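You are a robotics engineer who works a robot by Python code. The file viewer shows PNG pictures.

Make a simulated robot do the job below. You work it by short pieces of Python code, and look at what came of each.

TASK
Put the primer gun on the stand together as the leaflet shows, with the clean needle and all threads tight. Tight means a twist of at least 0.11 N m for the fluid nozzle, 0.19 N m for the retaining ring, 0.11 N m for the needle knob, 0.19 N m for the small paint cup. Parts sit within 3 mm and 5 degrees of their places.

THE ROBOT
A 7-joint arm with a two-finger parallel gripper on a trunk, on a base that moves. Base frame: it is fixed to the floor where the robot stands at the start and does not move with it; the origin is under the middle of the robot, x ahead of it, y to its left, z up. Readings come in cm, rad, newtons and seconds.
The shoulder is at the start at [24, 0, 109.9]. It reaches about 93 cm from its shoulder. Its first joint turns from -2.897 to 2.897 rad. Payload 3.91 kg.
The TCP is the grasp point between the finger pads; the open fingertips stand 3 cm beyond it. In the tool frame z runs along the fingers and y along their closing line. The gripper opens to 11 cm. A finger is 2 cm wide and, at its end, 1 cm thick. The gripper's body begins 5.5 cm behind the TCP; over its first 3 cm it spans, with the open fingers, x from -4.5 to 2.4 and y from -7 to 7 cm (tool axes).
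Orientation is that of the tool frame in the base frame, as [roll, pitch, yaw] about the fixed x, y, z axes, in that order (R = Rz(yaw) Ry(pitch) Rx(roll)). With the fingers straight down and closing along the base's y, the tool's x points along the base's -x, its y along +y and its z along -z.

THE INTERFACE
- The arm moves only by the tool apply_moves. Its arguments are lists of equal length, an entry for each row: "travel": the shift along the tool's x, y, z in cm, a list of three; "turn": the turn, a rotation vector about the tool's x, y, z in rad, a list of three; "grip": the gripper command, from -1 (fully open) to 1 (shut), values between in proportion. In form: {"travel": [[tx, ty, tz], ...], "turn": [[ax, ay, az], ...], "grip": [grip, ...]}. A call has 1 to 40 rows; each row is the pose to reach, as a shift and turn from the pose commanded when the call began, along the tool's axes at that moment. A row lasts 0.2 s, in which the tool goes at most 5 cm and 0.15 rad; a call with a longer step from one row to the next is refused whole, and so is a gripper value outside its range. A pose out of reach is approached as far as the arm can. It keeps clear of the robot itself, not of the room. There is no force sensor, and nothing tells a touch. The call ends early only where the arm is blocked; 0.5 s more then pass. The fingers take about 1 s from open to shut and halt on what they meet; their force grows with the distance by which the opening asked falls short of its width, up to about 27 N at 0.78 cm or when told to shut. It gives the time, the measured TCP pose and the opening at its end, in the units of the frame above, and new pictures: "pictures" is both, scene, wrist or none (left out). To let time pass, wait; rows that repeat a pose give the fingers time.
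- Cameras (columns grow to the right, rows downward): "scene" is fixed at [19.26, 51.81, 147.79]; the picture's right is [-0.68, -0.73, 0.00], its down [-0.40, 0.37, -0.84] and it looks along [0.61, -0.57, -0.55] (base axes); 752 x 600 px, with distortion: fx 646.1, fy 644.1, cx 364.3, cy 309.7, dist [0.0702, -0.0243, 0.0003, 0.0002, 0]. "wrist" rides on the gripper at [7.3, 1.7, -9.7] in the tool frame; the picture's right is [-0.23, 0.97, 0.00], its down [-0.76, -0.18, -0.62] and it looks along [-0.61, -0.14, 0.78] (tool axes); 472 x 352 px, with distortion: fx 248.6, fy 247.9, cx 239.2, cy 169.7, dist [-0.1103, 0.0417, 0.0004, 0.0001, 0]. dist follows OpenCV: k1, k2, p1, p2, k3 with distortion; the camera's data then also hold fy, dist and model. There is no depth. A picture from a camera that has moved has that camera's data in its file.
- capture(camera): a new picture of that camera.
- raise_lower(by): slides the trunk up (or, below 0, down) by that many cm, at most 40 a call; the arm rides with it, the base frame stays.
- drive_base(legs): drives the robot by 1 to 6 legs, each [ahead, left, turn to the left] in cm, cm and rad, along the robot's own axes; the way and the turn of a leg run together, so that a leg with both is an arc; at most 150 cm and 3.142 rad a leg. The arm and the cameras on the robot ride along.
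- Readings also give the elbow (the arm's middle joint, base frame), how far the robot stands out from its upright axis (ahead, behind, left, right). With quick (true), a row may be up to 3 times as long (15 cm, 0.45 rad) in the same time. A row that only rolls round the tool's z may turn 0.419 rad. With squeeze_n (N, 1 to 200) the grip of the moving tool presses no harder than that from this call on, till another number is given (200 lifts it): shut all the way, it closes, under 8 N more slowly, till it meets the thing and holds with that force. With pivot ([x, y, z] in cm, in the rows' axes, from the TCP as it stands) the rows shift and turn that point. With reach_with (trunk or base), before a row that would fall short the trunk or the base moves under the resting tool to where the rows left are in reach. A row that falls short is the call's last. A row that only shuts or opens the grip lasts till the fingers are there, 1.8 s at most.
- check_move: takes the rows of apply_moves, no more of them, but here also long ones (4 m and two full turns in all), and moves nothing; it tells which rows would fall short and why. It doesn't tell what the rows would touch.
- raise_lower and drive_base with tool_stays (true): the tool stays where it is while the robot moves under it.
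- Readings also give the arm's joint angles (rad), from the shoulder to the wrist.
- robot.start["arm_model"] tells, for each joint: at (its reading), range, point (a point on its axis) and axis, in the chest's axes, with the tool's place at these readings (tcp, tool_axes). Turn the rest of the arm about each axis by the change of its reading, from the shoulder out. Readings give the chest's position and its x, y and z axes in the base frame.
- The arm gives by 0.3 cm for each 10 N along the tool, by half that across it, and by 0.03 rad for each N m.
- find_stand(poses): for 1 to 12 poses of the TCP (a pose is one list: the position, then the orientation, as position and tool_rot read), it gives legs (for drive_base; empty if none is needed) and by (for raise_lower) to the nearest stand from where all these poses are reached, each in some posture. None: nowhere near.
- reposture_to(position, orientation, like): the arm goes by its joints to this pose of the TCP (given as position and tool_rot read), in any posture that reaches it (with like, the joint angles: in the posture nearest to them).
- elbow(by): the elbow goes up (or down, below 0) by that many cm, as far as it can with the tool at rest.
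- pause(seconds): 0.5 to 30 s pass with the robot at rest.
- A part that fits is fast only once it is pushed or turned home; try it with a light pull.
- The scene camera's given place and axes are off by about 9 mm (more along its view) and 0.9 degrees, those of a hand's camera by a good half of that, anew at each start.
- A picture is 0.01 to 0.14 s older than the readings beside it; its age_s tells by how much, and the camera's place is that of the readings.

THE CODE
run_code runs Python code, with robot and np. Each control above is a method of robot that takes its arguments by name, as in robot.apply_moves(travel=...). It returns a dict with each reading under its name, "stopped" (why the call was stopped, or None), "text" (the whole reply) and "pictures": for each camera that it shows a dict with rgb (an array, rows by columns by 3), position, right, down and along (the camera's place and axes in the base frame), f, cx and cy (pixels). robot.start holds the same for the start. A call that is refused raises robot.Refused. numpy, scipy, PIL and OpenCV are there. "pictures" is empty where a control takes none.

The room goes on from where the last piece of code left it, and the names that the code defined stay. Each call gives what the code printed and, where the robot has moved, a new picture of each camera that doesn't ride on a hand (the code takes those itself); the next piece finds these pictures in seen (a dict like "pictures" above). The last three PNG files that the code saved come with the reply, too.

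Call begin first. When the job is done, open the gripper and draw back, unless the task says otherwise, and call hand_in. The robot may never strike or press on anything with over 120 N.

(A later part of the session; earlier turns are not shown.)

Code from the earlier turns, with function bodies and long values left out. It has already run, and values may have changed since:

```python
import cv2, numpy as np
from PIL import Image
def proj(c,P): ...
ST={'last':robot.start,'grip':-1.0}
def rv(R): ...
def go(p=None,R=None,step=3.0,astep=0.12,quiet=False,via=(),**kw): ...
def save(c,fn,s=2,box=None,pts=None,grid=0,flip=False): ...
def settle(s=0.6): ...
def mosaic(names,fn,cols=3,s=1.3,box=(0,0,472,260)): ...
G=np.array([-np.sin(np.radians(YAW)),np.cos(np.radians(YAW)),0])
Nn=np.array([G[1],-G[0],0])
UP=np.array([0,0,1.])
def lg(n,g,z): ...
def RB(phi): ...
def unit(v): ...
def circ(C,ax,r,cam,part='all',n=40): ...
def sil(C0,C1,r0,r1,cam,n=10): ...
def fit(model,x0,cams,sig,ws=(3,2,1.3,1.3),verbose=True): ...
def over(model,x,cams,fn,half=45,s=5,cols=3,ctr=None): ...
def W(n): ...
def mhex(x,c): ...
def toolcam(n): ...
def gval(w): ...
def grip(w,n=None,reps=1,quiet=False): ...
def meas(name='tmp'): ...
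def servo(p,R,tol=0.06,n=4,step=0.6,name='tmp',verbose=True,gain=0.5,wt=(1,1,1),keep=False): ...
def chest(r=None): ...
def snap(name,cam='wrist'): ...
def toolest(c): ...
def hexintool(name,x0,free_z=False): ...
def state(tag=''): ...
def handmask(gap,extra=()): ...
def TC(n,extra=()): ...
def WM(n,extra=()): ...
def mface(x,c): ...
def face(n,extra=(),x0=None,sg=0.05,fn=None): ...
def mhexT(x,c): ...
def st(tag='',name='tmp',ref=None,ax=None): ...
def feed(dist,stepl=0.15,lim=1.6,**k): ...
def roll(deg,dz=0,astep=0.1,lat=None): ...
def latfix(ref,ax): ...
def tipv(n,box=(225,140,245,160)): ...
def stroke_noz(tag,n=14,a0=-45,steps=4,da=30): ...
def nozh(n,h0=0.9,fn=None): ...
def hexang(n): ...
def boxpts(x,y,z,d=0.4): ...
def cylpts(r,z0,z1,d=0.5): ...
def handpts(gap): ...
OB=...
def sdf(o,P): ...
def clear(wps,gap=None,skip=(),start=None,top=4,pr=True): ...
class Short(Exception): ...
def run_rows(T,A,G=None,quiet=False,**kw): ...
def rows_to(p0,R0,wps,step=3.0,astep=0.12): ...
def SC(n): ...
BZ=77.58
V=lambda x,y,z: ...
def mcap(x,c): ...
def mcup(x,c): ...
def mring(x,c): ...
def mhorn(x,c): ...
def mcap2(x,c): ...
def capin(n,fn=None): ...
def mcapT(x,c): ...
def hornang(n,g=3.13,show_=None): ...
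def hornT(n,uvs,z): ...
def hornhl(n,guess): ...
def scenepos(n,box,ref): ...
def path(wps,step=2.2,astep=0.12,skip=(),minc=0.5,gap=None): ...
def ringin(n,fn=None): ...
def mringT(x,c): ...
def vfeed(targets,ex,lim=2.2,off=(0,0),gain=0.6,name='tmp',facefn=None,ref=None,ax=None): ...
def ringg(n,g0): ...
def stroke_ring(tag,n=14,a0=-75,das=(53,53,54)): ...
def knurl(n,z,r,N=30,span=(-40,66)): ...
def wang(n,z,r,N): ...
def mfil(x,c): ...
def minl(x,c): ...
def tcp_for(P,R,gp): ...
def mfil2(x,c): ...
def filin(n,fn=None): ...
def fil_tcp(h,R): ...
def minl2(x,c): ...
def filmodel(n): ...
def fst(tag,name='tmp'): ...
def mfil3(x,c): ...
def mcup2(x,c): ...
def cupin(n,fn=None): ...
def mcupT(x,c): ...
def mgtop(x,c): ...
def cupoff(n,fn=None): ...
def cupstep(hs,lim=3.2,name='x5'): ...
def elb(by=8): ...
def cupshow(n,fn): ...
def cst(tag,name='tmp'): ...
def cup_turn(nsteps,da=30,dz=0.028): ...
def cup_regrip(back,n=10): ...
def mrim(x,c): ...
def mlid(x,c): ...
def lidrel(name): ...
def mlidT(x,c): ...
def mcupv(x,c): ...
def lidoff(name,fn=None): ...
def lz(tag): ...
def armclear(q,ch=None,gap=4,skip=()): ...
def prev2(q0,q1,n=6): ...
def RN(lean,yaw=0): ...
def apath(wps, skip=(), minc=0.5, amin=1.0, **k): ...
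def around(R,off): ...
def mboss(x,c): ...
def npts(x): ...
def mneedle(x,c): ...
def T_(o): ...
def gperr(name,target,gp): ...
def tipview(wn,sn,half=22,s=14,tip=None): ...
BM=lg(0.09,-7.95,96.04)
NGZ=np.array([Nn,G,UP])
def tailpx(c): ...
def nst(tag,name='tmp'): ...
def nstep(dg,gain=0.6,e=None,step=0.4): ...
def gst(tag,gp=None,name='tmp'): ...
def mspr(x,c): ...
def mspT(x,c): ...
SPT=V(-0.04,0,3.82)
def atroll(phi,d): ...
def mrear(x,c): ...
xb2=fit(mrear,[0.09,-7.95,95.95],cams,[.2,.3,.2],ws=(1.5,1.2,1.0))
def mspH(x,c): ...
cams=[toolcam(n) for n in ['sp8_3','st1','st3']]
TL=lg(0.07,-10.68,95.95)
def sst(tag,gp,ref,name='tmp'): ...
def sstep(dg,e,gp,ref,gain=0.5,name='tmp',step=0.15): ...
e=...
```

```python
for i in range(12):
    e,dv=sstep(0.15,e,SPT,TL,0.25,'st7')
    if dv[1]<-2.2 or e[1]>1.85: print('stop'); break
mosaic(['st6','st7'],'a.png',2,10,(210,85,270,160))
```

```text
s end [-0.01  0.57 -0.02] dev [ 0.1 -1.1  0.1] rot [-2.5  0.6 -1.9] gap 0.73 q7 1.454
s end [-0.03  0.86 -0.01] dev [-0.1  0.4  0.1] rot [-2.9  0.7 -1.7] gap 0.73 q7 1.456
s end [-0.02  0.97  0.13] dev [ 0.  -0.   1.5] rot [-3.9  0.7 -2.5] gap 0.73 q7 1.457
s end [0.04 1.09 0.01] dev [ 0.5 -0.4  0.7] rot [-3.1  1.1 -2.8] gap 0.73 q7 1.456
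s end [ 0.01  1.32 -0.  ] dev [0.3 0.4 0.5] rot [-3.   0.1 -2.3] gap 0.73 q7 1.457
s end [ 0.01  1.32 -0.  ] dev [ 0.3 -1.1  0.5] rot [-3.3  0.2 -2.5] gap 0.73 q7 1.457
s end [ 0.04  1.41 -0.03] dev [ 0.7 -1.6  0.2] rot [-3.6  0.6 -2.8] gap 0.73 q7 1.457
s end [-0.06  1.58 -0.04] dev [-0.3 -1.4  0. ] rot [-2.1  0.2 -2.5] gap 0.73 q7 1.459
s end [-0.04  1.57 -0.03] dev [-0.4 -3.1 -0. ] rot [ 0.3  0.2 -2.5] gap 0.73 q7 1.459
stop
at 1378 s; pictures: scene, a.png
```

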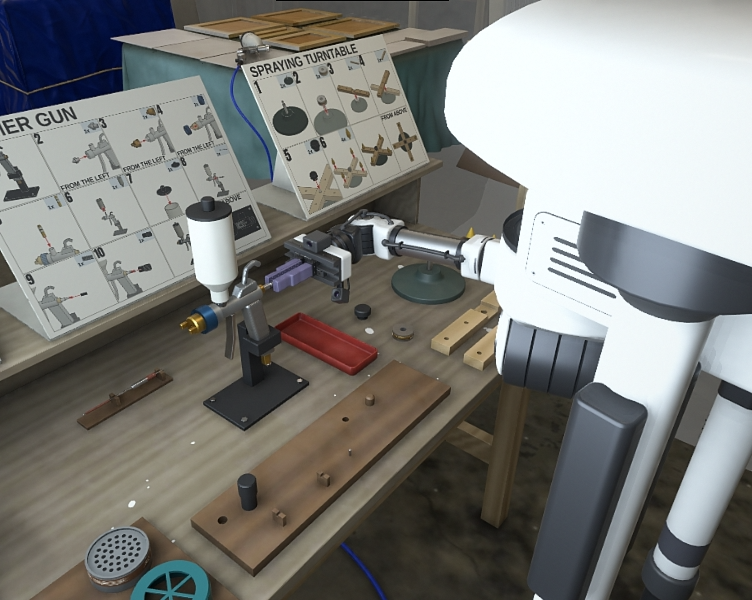

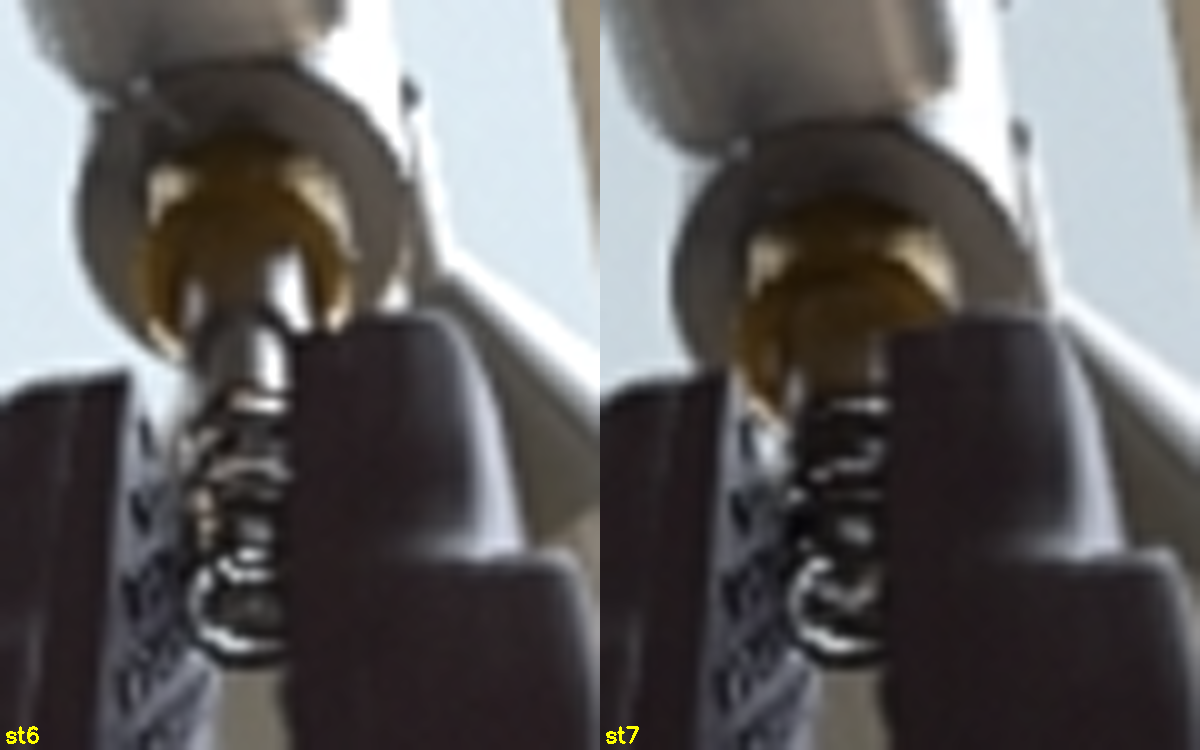

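```python
go(ST['cp']-G*0.12,quiet=True); settle(0.5); e,dv=sst('ease',SPT,TL)
grip(3.0,quiet=True); snap('st8'); go(ST['cp']-G*2.5,step=0.5,quiet=True); settle(0.5); snap('st9'); snap('sc_s1','scene')
P_=np.array([TL+G*k for k in (-0.56,1.54,2.78)])
Image.fromarray(np.hstack([save(n,None,10,(205,80,270,160),pts=proj(W(n),P_)) for n in ['st8','st9']])).save('a.png'); save('sc_s1','b.png',14,(235,255,305,310),pts=proj(SC('sc_s1'),P_))
```

```text
ease end [-0.04  1.57 -0.03] dev [-0.3 -1.8  0. ] rot [ 0.5  0.1 -2.5] gap 0.73 q7 1.459
at 1382 s; pictures: scene, a.png, b.png
```

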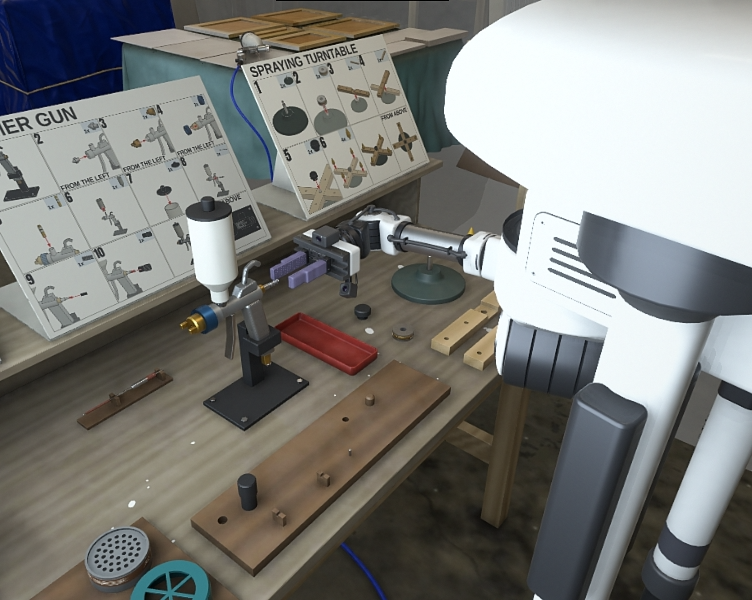

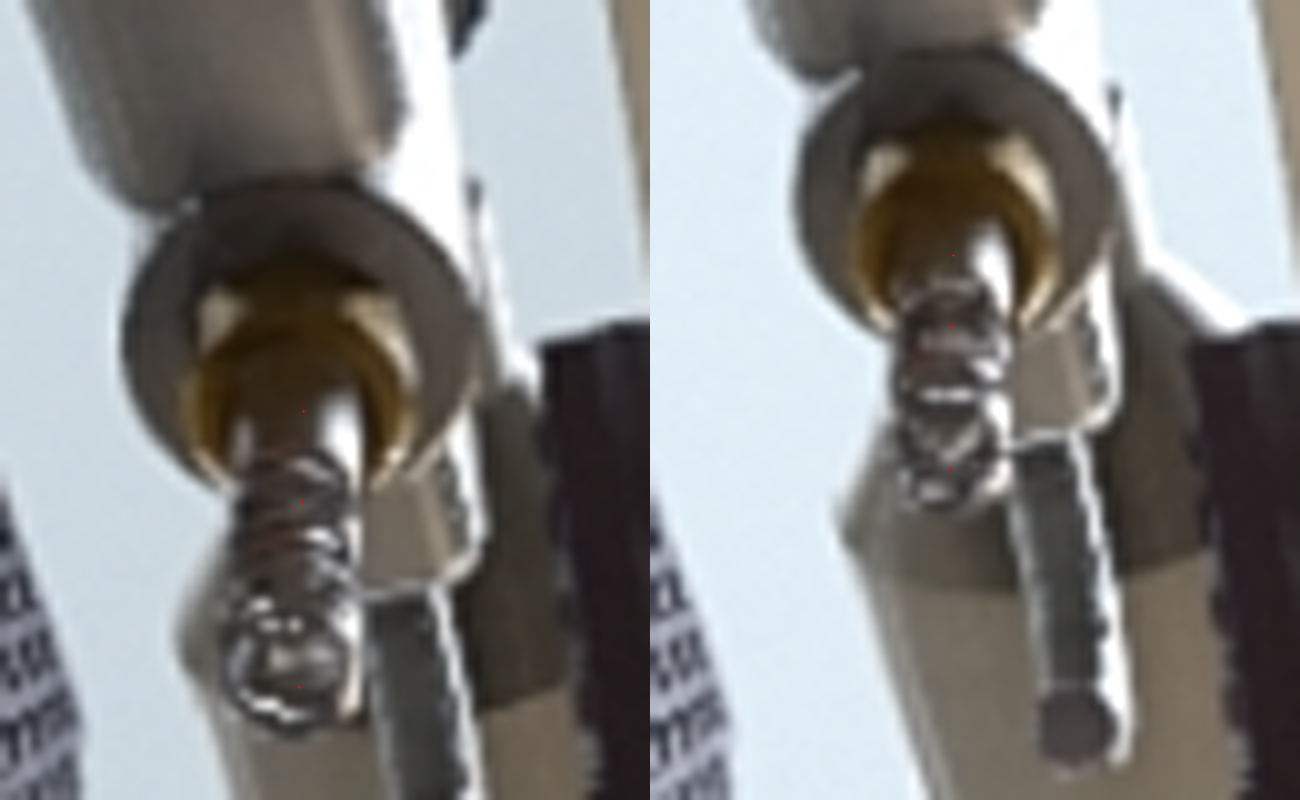

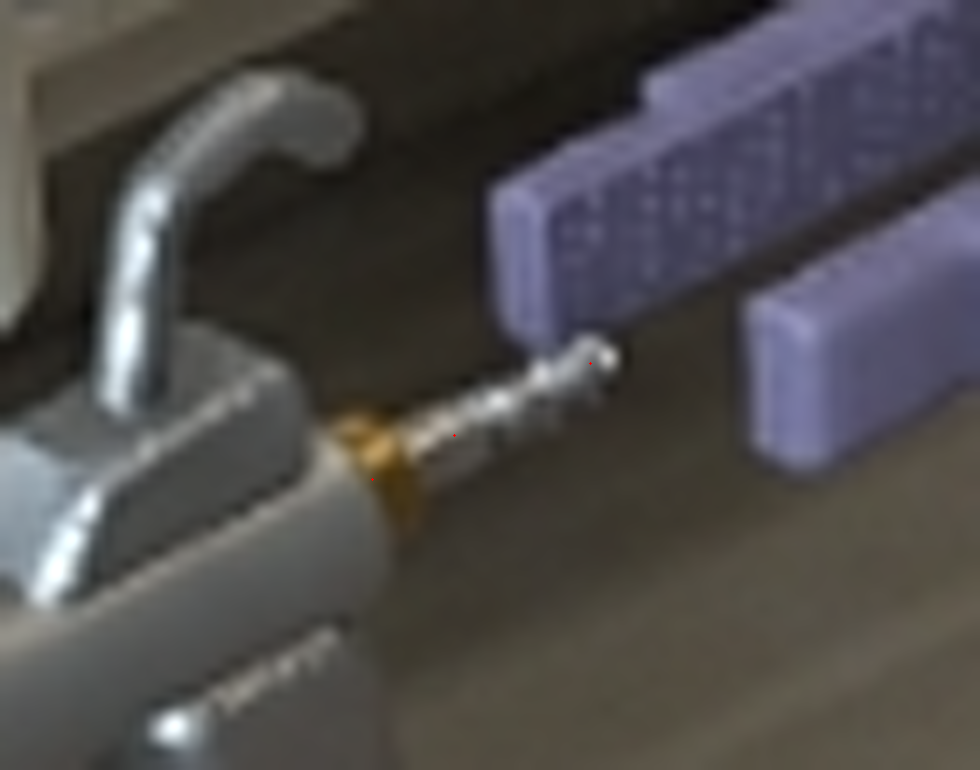

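```python
OB['tail']=('b',(-0.35,0.5),(-11.35,-7.9),(95.55,96.4))
KN=lg(-16.82,12.05,80)
apath([(ST['cp']-G*2,RB(180)),(lg(-6,-19,98),RN(65,5)),(lg(-16,-12,99),RN(30,30)),(lg(-19,2,96),RN(0,70)),(KN+UP*10,RN(0,70))]); grip(4.5,quiet=True)
apath([(KN+UP*7,RN(0,70))]); settle(0.7); snap('kn1')
apath([(KN+UP*7,RN(0,150))]); settle(0.7); snap('kn2')
apath([(KN+UP*7,RN(0,230))]); settle(0.7); snap('kn3')
ims=[]
for n in ['kn1','kn2','kn3','nd3','nd4','lid4']:
    u,v=proj(W(n),KN)[0]; u=int(np.clip(u,45,425)); v=int(np.clip(v,45,305)); ims.append(save(n,None,7,(u-45,v-45,u+45,v+45),grid=10))
Image.fromarray(np.vstack([np.hstack(ims[:3]),np.hstack(ims[3:])])).save('a.png')
```

```text
arm (5.7, 'fore-shelf') q end [ 0.59  1.87 -1.79  2.33 -1.49  1.21  1.89]
clearance [('fing-tail', 2.17), ('fing-knob', 4.61), ('fing-boss', 5.05), ('body-shelf', 5.14)]
at [71.4, 22.47, 89.87] q [0.606, 1.805, -1.759, 2.325, -1.52, 1.276, 1.894] elbow [72.11, -12.17, 120.76]
arm (8.6, 'fore-cup') q end [ 0.59  1.77 -1.84  2.32 -1.61  1.24  1.91]
clearance [('fing-knob', 1.92), ('fing-blk2', 5.34), ('cam-noz', 5.39), ('fing-rparts', 6.3)]
at [71.36, 22.15, 86.88] q [0.59, 1.766, -1.84, 2.316, -1.6, 1.243, 1.909] elbow [73.06, -12.0, 119.11]
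arm (8.6, 'fore-cup') q end [ 0.58  1.79 -1.85  2.32 -1.6   1.22  0.52]
clearance [('fing-knob', 1.92), ('fing-blk2', 4.83), ('cam-noz', 5.23), ('fing-rparts', 6.3)]
at [71.36, 22.54, 86.92] q [0.579, 1.789, -1.845, 2.318, -1.593, 1.223, 0.518] elbow [72.76, -11.32, 119.93]
arm (8.6, 'fore-cup') q end [ 0.58  1.8  -1.85  2.32 -1.59  1.21 -0.88]
clearance [('fing-knob', 1.92), ('fing-blk2', 4.75), ('fing-board', 6.42), ('fing-rparts', 6.53)]
at [71.43, 22.52, 86.97] q [0.572, 1.803, -1.855, 2.314, -1.588, 1.208, -0.881] elbow [72.75, -11.31, 120.32]
at 1400 s; pictures: scene, a.png
```

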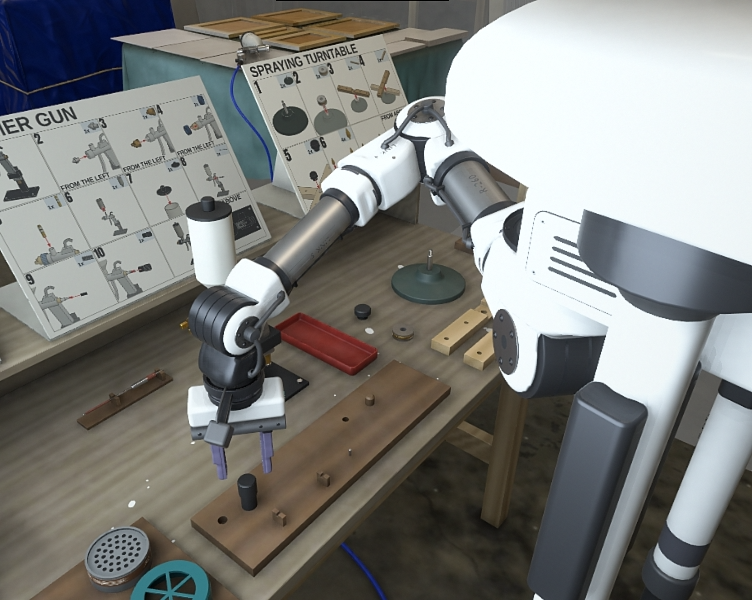

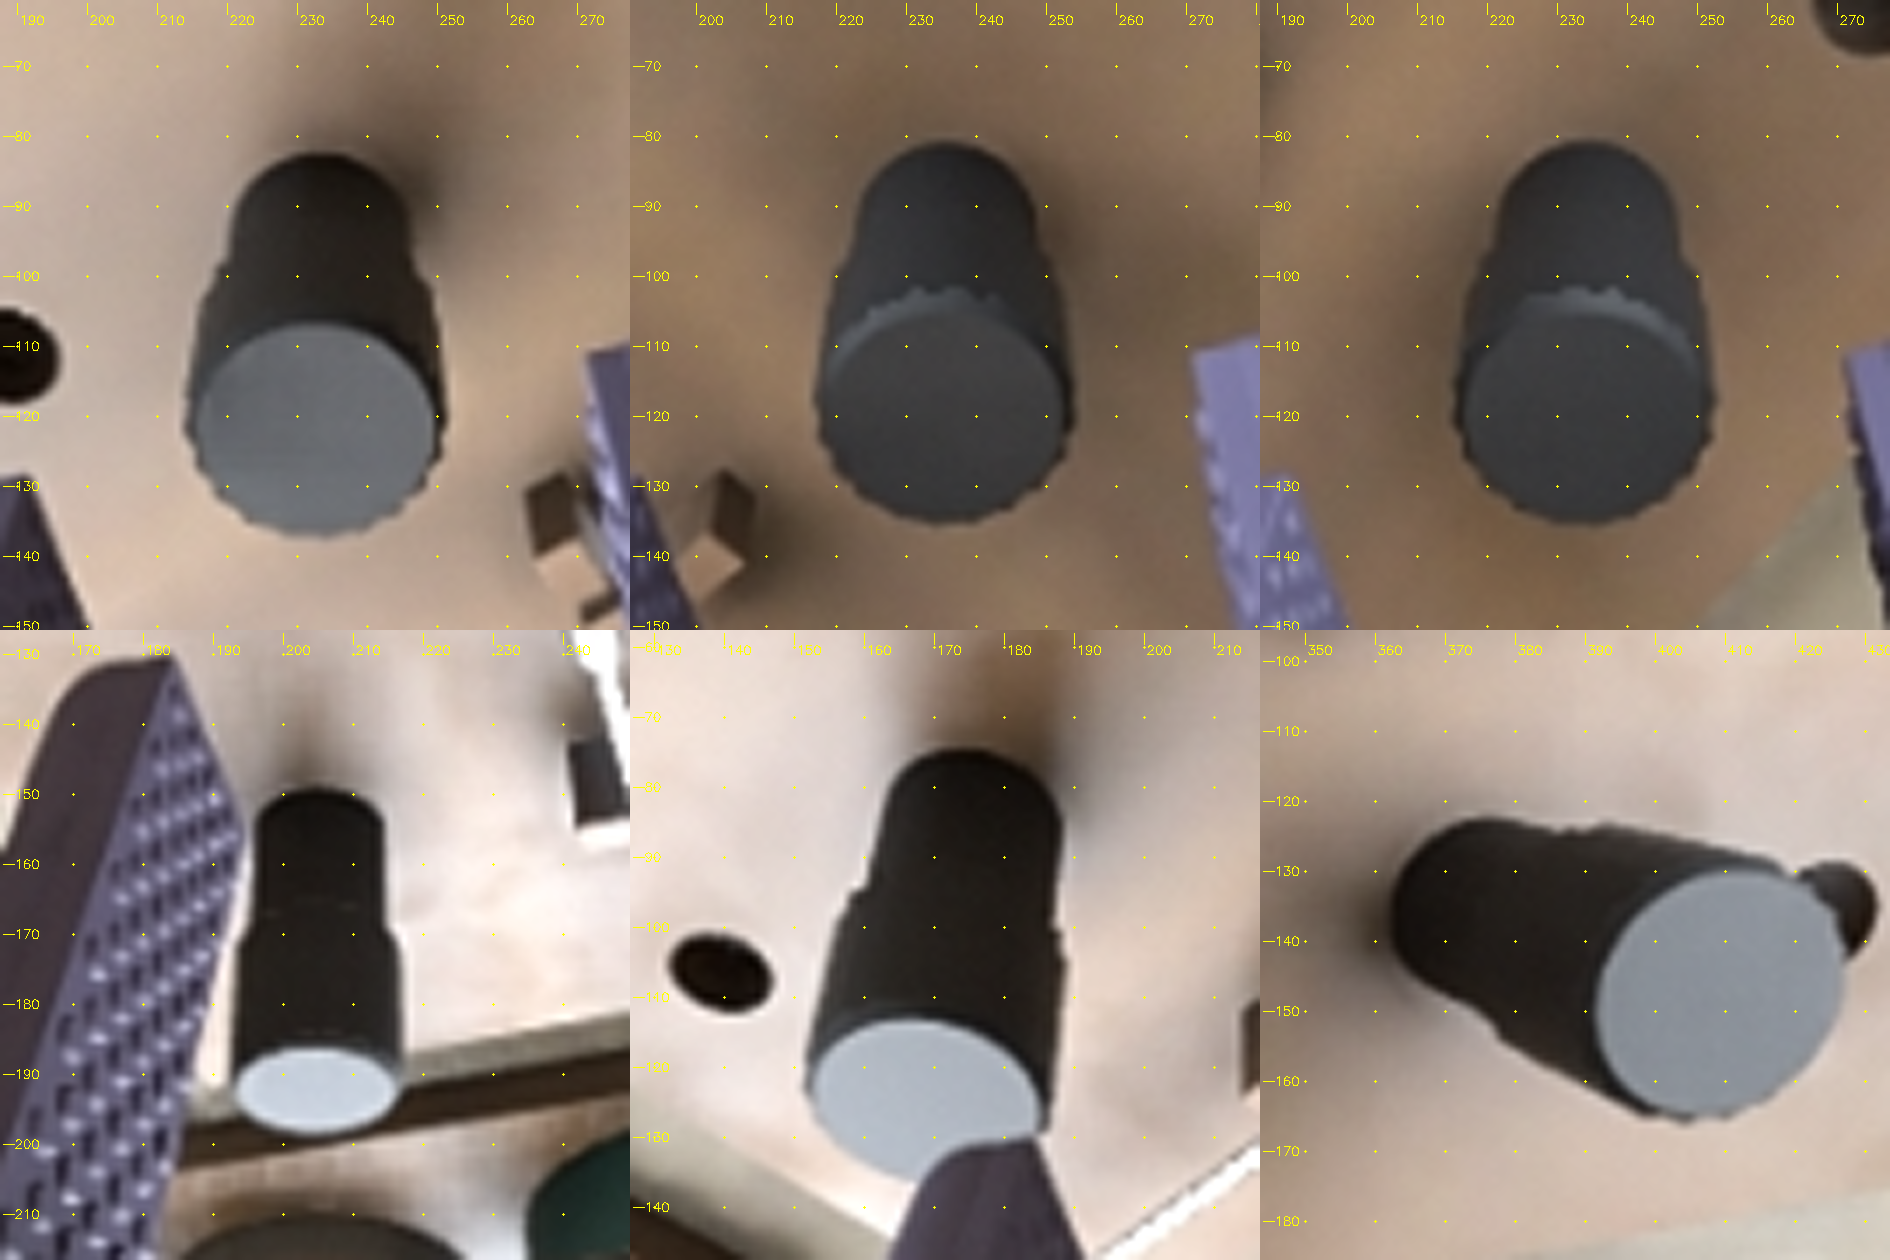

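```python
def mknob(x,c):
    B=lg(x[0],x[1],BZ); T=lg(x[0],x[1],x[2])
    return [circ(T,UP,x[3],c,'far',n=40),circ(B,UP,x[4],c,'near',n=30)]+sil(B+0.15*UP,B+1.5*UP,x[4],x[4],c,8)+sil(B+2.7*UP,T-0.4*UP,x[5],x[5],c,8)
cams=[WM(n) for n in ['kn1','kn2','kn3','nd3','nd4','lid4']]
xk=fit(mknob,[-16.82,12.05,82.2,1.08,1.0,1.2],cams,[.2,.2,.3,.1,.1,.1],ws=(3,2,1.3,1.2)); over(mknob,xk,cams,'a.png',40,7)
```

```text
fit [-16.829  12.096  82.263   1.188   1.044   1.232] sd [0.003 0.004 0.017 0.008 0.004 0.004] med 0.2 376
at 1400 s; pictures: a.png
```

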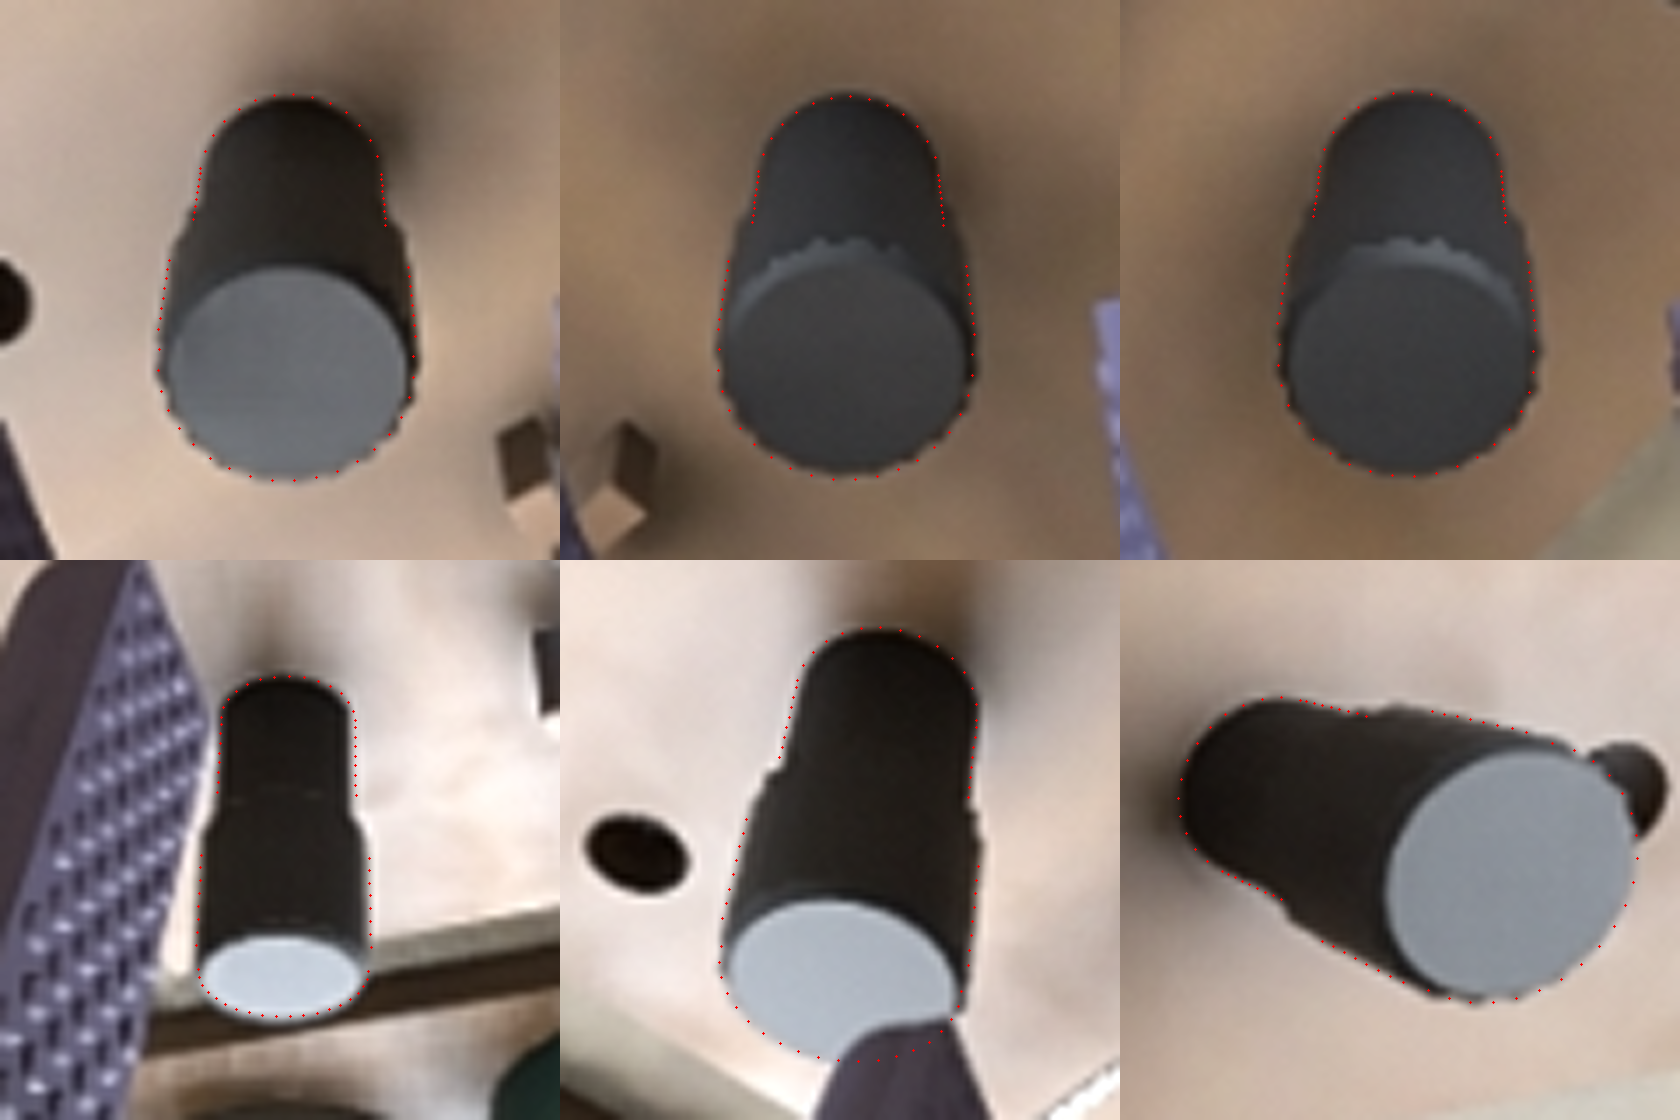

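```python
KB=lg(-16.83,12.095,BZ); GPK=V(0,0,5.0); Rk=RN(0,90)
apath([(KN+UP*7,RN(0,160)),(KB-Rk@GPK+UP*3.6,Rk)],skip=('knob',)); settle(0.7); e=gperr('kn4',KB+UP*3.6,GPK)
go(ST['cp']-0.7*e-UP*2.8,step=0.5,quiet=True); settle(0.6); e=gperr('kn5',KB+UP*0.8,GPK)
go(ST['cp']-0.6*e-UP*0.6,step=0.2,quiet=True); settle(0.6); e=gperr('kn5',KB+UP*0.2,GPK)
go(ST['cp']-0.6*e-UP*0.2,step=0.2,quiet=True); settle(0.6); e=gperr('kn6',KB,GPK)
def mknT(x,c):
    B=V(x[0],x[1],x[4]); T=V(x[2],x[3],x[4]-4.68); ax=unit(T-B)
    return [circ(T,ax,1.188,c,'far',n=40),circ(B,ax,1.044,c,'near',n=30)]+sil(B+0.15*ax,B+1.5*ax,1.044,1.044,c,8)+sil(B+2.7*ax,T-0.4*ax,1.232,1.232,c,8)
xt=fit(mknT,[0,0,0,0,5.0],[TC('kn6')],[.1,.1,.1,.1,.05],ws=(2.5,1.5,1.2)); over(mknT,xt,[TC('kn6')],'a.png',55,7)
assert abs(xt[1])<0.12
grip(0,n=14,quiet=True); e=gperr('kn7',KB,GPK)
for i in range(4):
    go(ST['cp']+UP*0.6,step=0.1,quiet=True); settle(0.5); e=gperr('kn8',KB+UP*0.6*(i+1),GPK)
    if abs(e[2])>0.25: break
mosaic(['kn6','kn7','kn8'],'b.png',3,5,(180,70,290,200))
```

```text
arm (8.5, 'fore-cup') q end [ 0.58  1.76 -1.86  2.31 -1.62  1.23  1.57]
clearance [('fing-blk2', 4.72), ('cam-noz', 5.25), ('fing-board', 5.6), ('fing-rparts', 5.98)]
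at [71.34, 22.46, 86.19] q [0.578, 1.761, -1.857, 2.314, -1.621, 1.229, 1.574] elbow [72.78, -11.76, 118.74]
kn4 err n,g,z (mm) [-0.6 -0.  -0.6] rot [ 1.8 -0.4  2.7] gap 4.54
kn5 err n,g,z (mm) [-0.3 -0.1 -0.9] rot [ 1.4 -0.3  2.3] gap 4.54
kn5 err n,g,z (mm) [0.6 0.5 0.3] rot [1.7 0.  2.8] gap 4.54
kn6 err n,g,z (mm) [-0.5  0.8  1. ] rot [ 1.5 -0.9  2.9] gap 4.54
fit [0.004 0.118 0.076 0.118 5.059] sd [0.017 0.01  0.032 0.011 0.033] med 0.1 67
kn7 err n,g,z (mm) [-0.6  0.8  0.9] rot [ 1.5 -0.9  1.8] gap 2.38
kn8 err n,g,z (mm) [-0.9  1.2  1.3] rot [2.  0.1 2. ] gap 2.38
kn8 err n,g,z (mm) [ 0.2 -0.1  0.6] rot [ 1.  -0.2  2.3] gap 2.38
kn8 err n,g,z (mm) [0.4 0.3 1. ] rot [ 2.5 -0.2  1.8] gap 2.38
kn8 err n,g,z (mm) [ 0.4 -0.3  0.7] rot [2.2 0.2 2. ] gap 2.38
at 1421 s; pictures: scene, a.png, b.png
```

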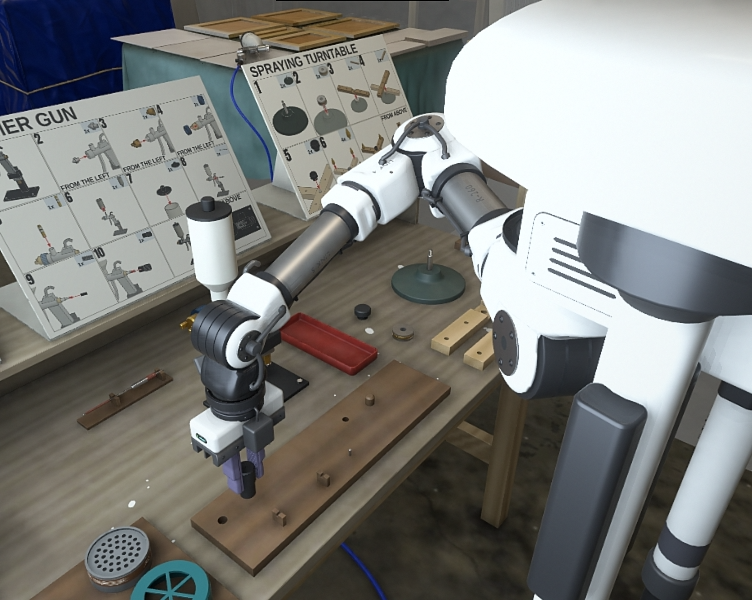

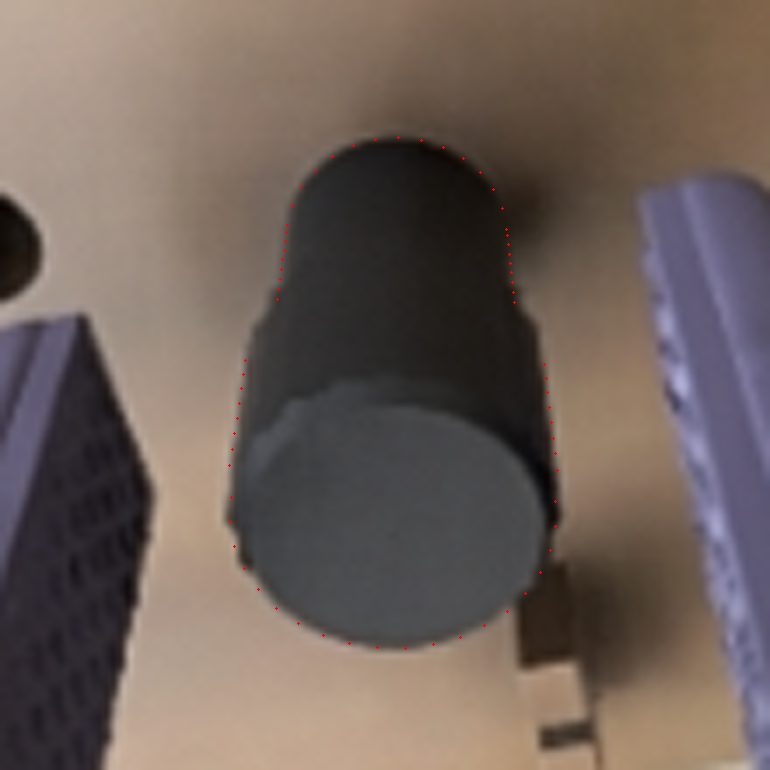

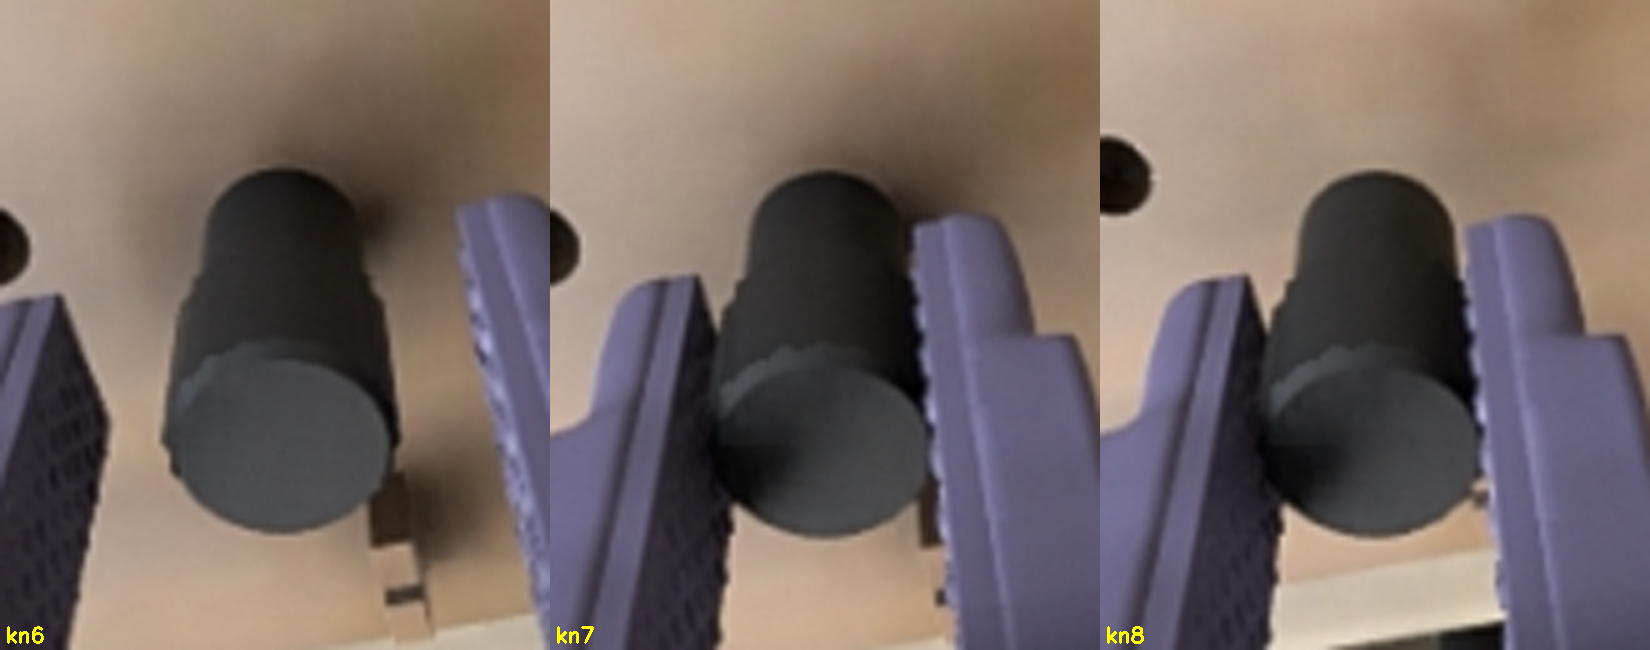

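```python
OB.pop('knob'); KT=V(0.03,0.0,5.09); BM=lg(0.07,-7.90,95.97)
R=RB(180)
apath([(lg(-18,10,95),Rk),(lg(-19,0,96),RN(0,70)),(lg(-16,-13,99),RN(30,30)),(lg(-6,-21,98),RN(65,5)),(BM-6.0*G-R@KT,R)]); settle(0.8)
e,dv=sst('a',KT,BM,'kn9')
XK=fit(mknT,[0.03,0,0.03,0,5.09],[TC('kn8'),TC('kn9')],[.1,.1,.1,.1,.03],ws=(2,1.5,1.2)); over(mknT,XK,[TC('kn8'),TC('kn9')],'a.png',60,6)
```

```text
arm (5.7, 'fore-shelf') q end [ 1.1   1.27 -1.59  1.11 -0.28  1.68  1.42]
clearance [('fing-tail', 4.7), ('body-shelf', 5.13), ('fing-blk2', 5.13), ('cam-noz', 5.31)]
at [92.68, -5.6, 96.14] q [1.094, 1.264, -1.574, 1.108, -0.29, 1.682, 1.431] elbow [60.2, -24.06, 102.01]
a end [ 0.04 -5.88  0.14] dev [0.4 1.2 1.3] rot [-0.8 -0.7  0.5] gap 2.38 q7 1.433
fit [-0.019  0.032  0.015  0.015  5.089] sd [0.014 0.01  0.029 0.021 0.028] med 0.1 62
at 1430 s; pictures: scene, a.png
```

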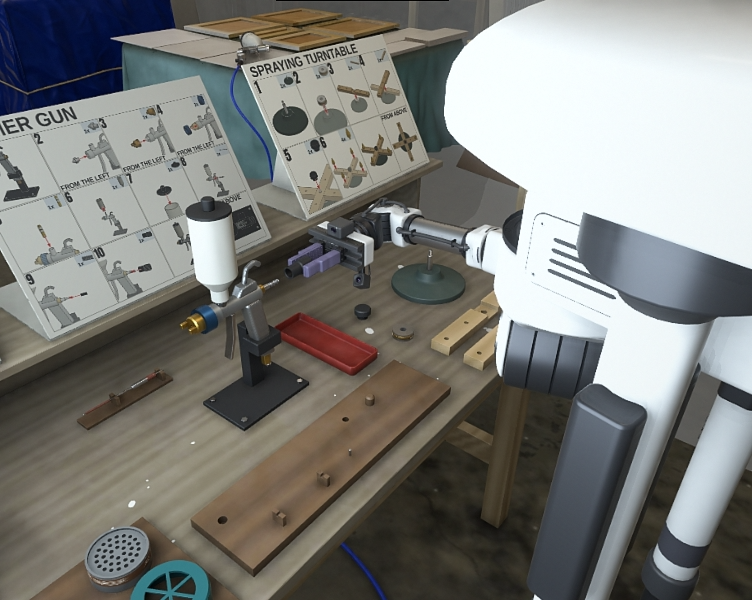

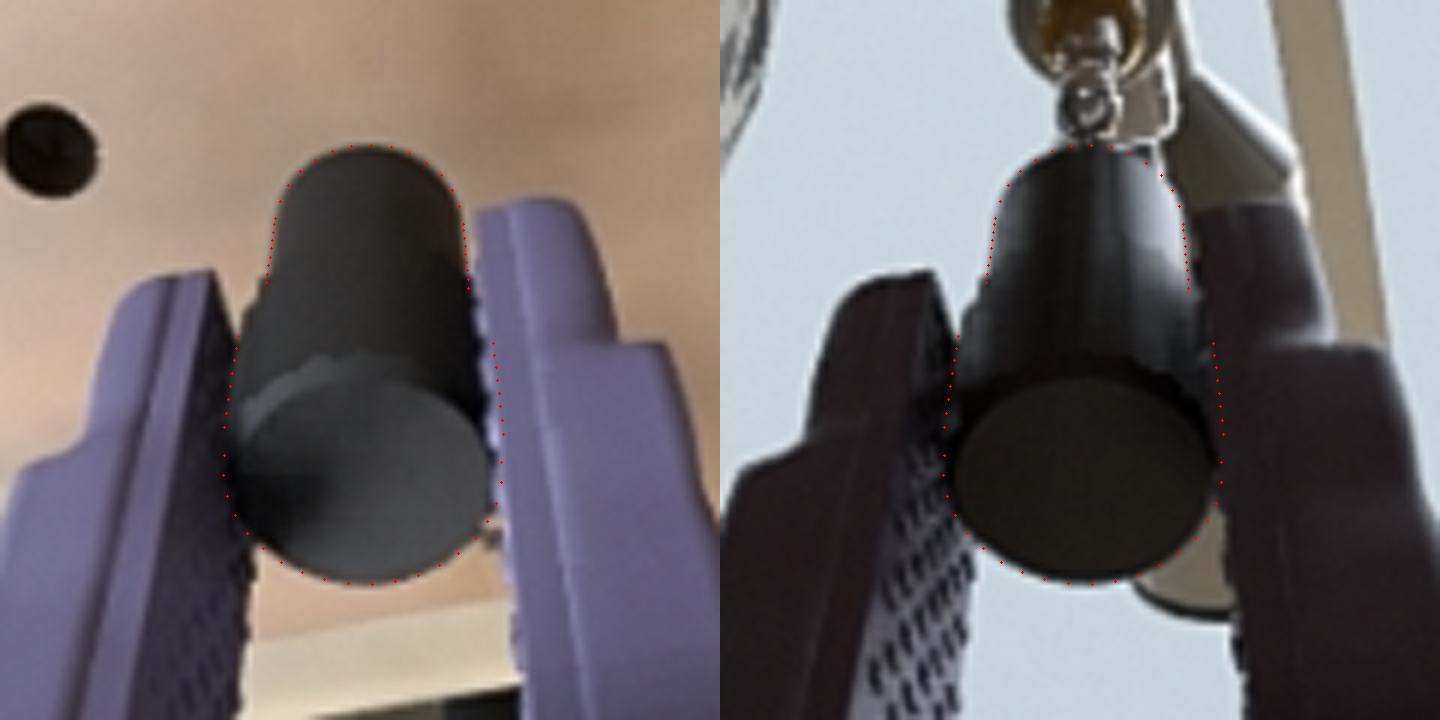

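```python
KT=V(0.0,0.02,5.09)
R=RB(128); apath([(BM-5.5*G-R@KT,R)],minc=1.0); settle(0.7); e,dv=sst('a',KT,BM,'kn10')
Image.fromarray(np.hstack([save(n,None,10,(205,60,270,130),pts=proj(W(n),np.array([TL+G*k for k in (-0.56,1.54,2.78)]))) for n in ['kn9','kn10']])).save('a.png')
e,dv=sstep(-4.0-e[1],e,KT,BM,0.7,step=0.4); e,dv=sstep(0.4,e,KT,BM,0.5)
while e[1]<-0.45:
    e,dv=sstep(min(0.4,-0.3-e[1]),e,KT,BM,0.4,'kn11')
    if dv[1]<-1.9: print('resist'); break
snap('sc_k1','scene'); save('sc_k1','b.png',12,(235,245,320,310))
```

```text
arm (5.7, 'fore-shelf') q end [ 1.09  1.14 -1.37  1.13 -0.48  1.72  0.64]
clearance [('fing-tail', 4.18), ('body-shelf', 4.88), ('cam-shelf', 4.95), ('fing-stand', 5.9)]
at [92.66, -5.23, 96.17] q [1.084, 1.133, -1.365, 1.126, -0.483, 1.717, 0.646] elbow [59.36, -22.7, 98.36]
a end [ 0.01 -5.52  0.01] dev [ 0.1 -0.2  0.1] rot [-0.3 -0.3  1.8] gap 2.38 q7 0.648
s end [-0.06 -3.95  0.  ] dev [-0.5  0.3  0.1] rot [-1.3 -1.9  1.2] gap 2.38 q7 0.661
s end [ 0.07 -3.52 -0.  ] dev [0.4 0.6 0. ] rot [-0.2 -0.   1.2] gap 2.38 q7 0.665
s end [-0.06 -3.04 -0.03] dev [-0.5  1.4 -0.2] rot [-0.9 -1.9  1.6] gap 2.38 q7 0.67
s end [ 0.03 -2.72 -0.09] dev [ 0.1  0.6 -1. ] rot [ 0.9 -1.2  1.4] gap 2.38 q7 0.67
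s end [-0.02 -2.39 -0.06] dev [-0.3 -0.1 -1. ] rot [ 0.  -1.1  1.9] gap 2.38 q7 0.675
s end [-0.13 -1.98  0.08] dev [-1.5  0.   0.2] rot [-0.  -0.3  1. ] gap 2.38 q7 0.681
s end [-0.03 -1.59  0.08] dev [-1.1 -0.1  0.5] rot [ 0.1 -0.   0. ] gap 2.38 q7 0.682
s end [-0.05 -1.19 -0.05] dev [-1.3 -0.1 -0.5] rot [ 0.2 -1.   1.6] gap 2.38 q7 0.684
s end [ 0.02 -0.7  -0.09] dev [-0.9  0.8 -1.2] rot [ 0.3 -0.7  2. ] gap 2.38 q7 0.688
s end [-0.01 -0.34  0.  ] dev [-1.   0.4 -0.6] rot [-0.3 -0.9  1.2] gap 2.38 q7 0.691
at 1447 s; pictures: scene, a.png, b.png
```

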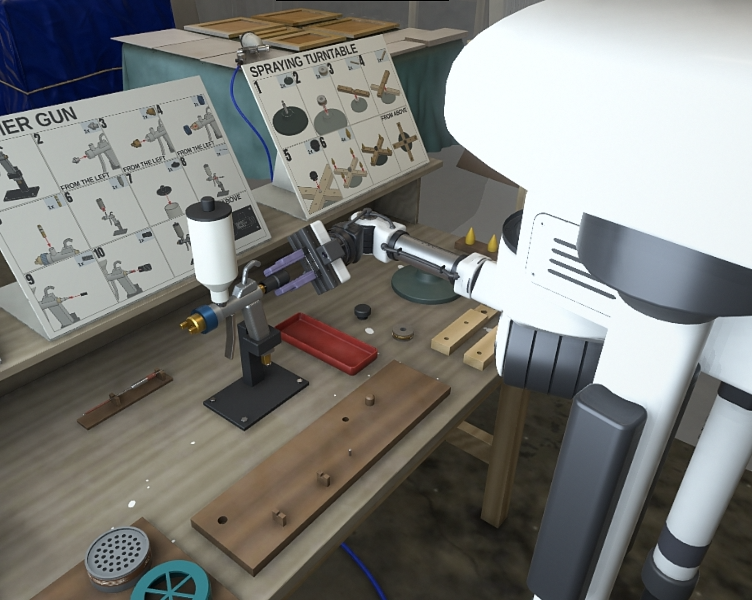

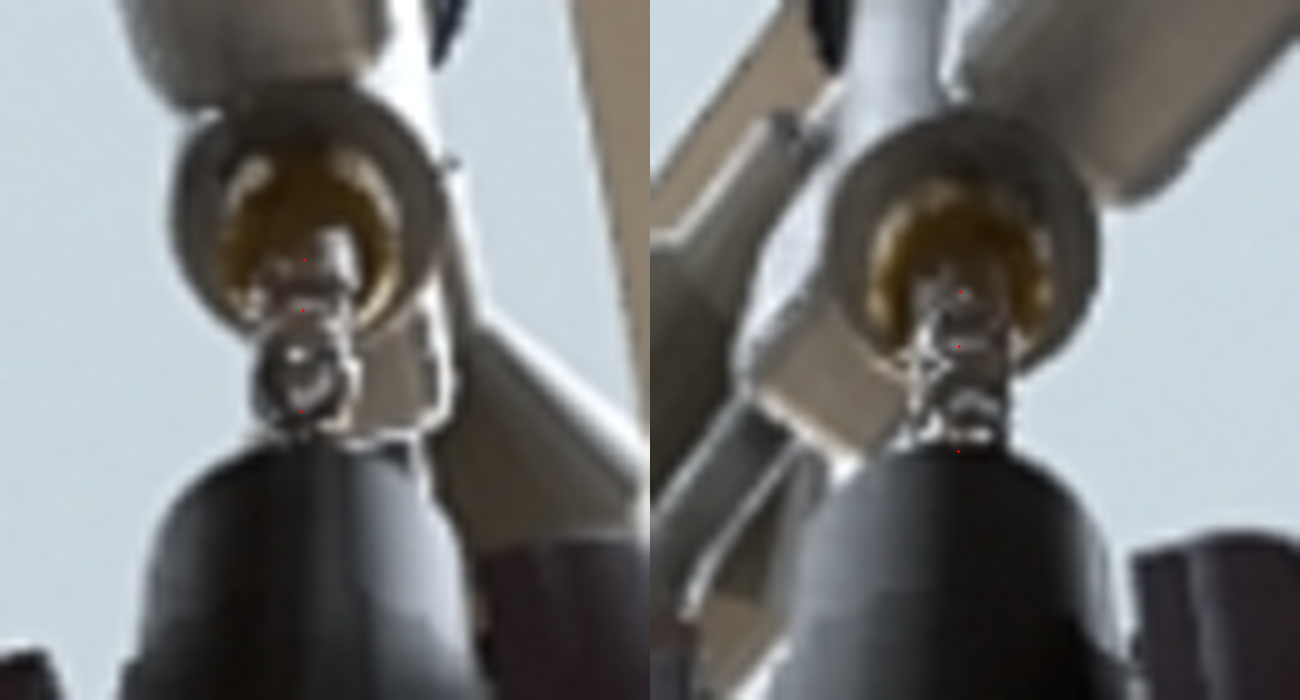

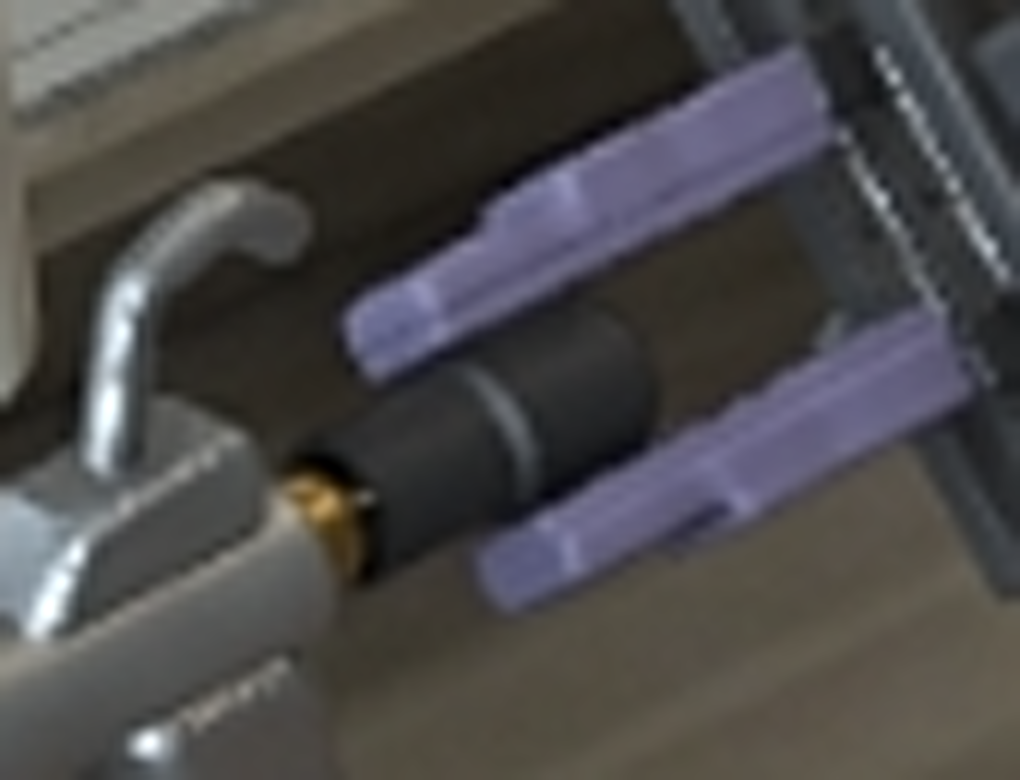

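```python
for i in range(10):
    e,dv=sstep(0.13,e,KT,BM,0.3,'kn12')
    if dv[1]<-2.2 or e[1]>0.95: print('stop'); break
XK=fit(mknT,XK,[TC('kn12')],[.1,.1,.1,.1,.1],ws=(2,1.5,1.2))
snap('sc_k2','scene'); save('sc_k2','b.png',12,(235,245,320,310)); save('kn12','a.png',6,(180,65,290,195))
```

```text
s end [ 0.02 -0.22  0.06] dev [-0.8  0.3  0. ] rot [ 0.3 -0.6  1.6] gap 2.38 q7 0.693
s end [ 0.02 -0.09  0.08] dev [-0.7  0.3  0.3] rot [ 0.6 -1.   0.4] gap 2.38 q7 0.693
s end [0.04 0.11 0.  ] dev [-0.5  1.  -0.1] rot [-0.4 -0.9  1.9] gap 2.38 q7 0.695
s end [ 0.02  0.18 -0.02] dev [-0.4  0.4 -0.3] rot [-2.1 -2.4  1.5] gap 2.38 q7 0.693
s end [ 0.04  0.3  -0.05] dev [-0.2  0.3 -0.6] rot [-3.2 -1.6  1.9] gap 2.37 q7 0.695
s end [ 0.03  0.29 -0.08] dev [-0.1 -1.1 -1. ] rot [-4.7 -1.4  2.5] gap 2.37 q7 0.695
s end [ 0.04  0.28 -0.08] dev [ 0.  -2.5 -1.3] rot [-3.2 -0.8  2.4] gap 2.37 q7 0.695
stop
fit [0.005 0.02  0.04  0.022 5.106] sd [0.028 0.016 0.064 0.03  0.068] med 0.11 31
at 1453 s; pictures: scene, b.png, a.png
```

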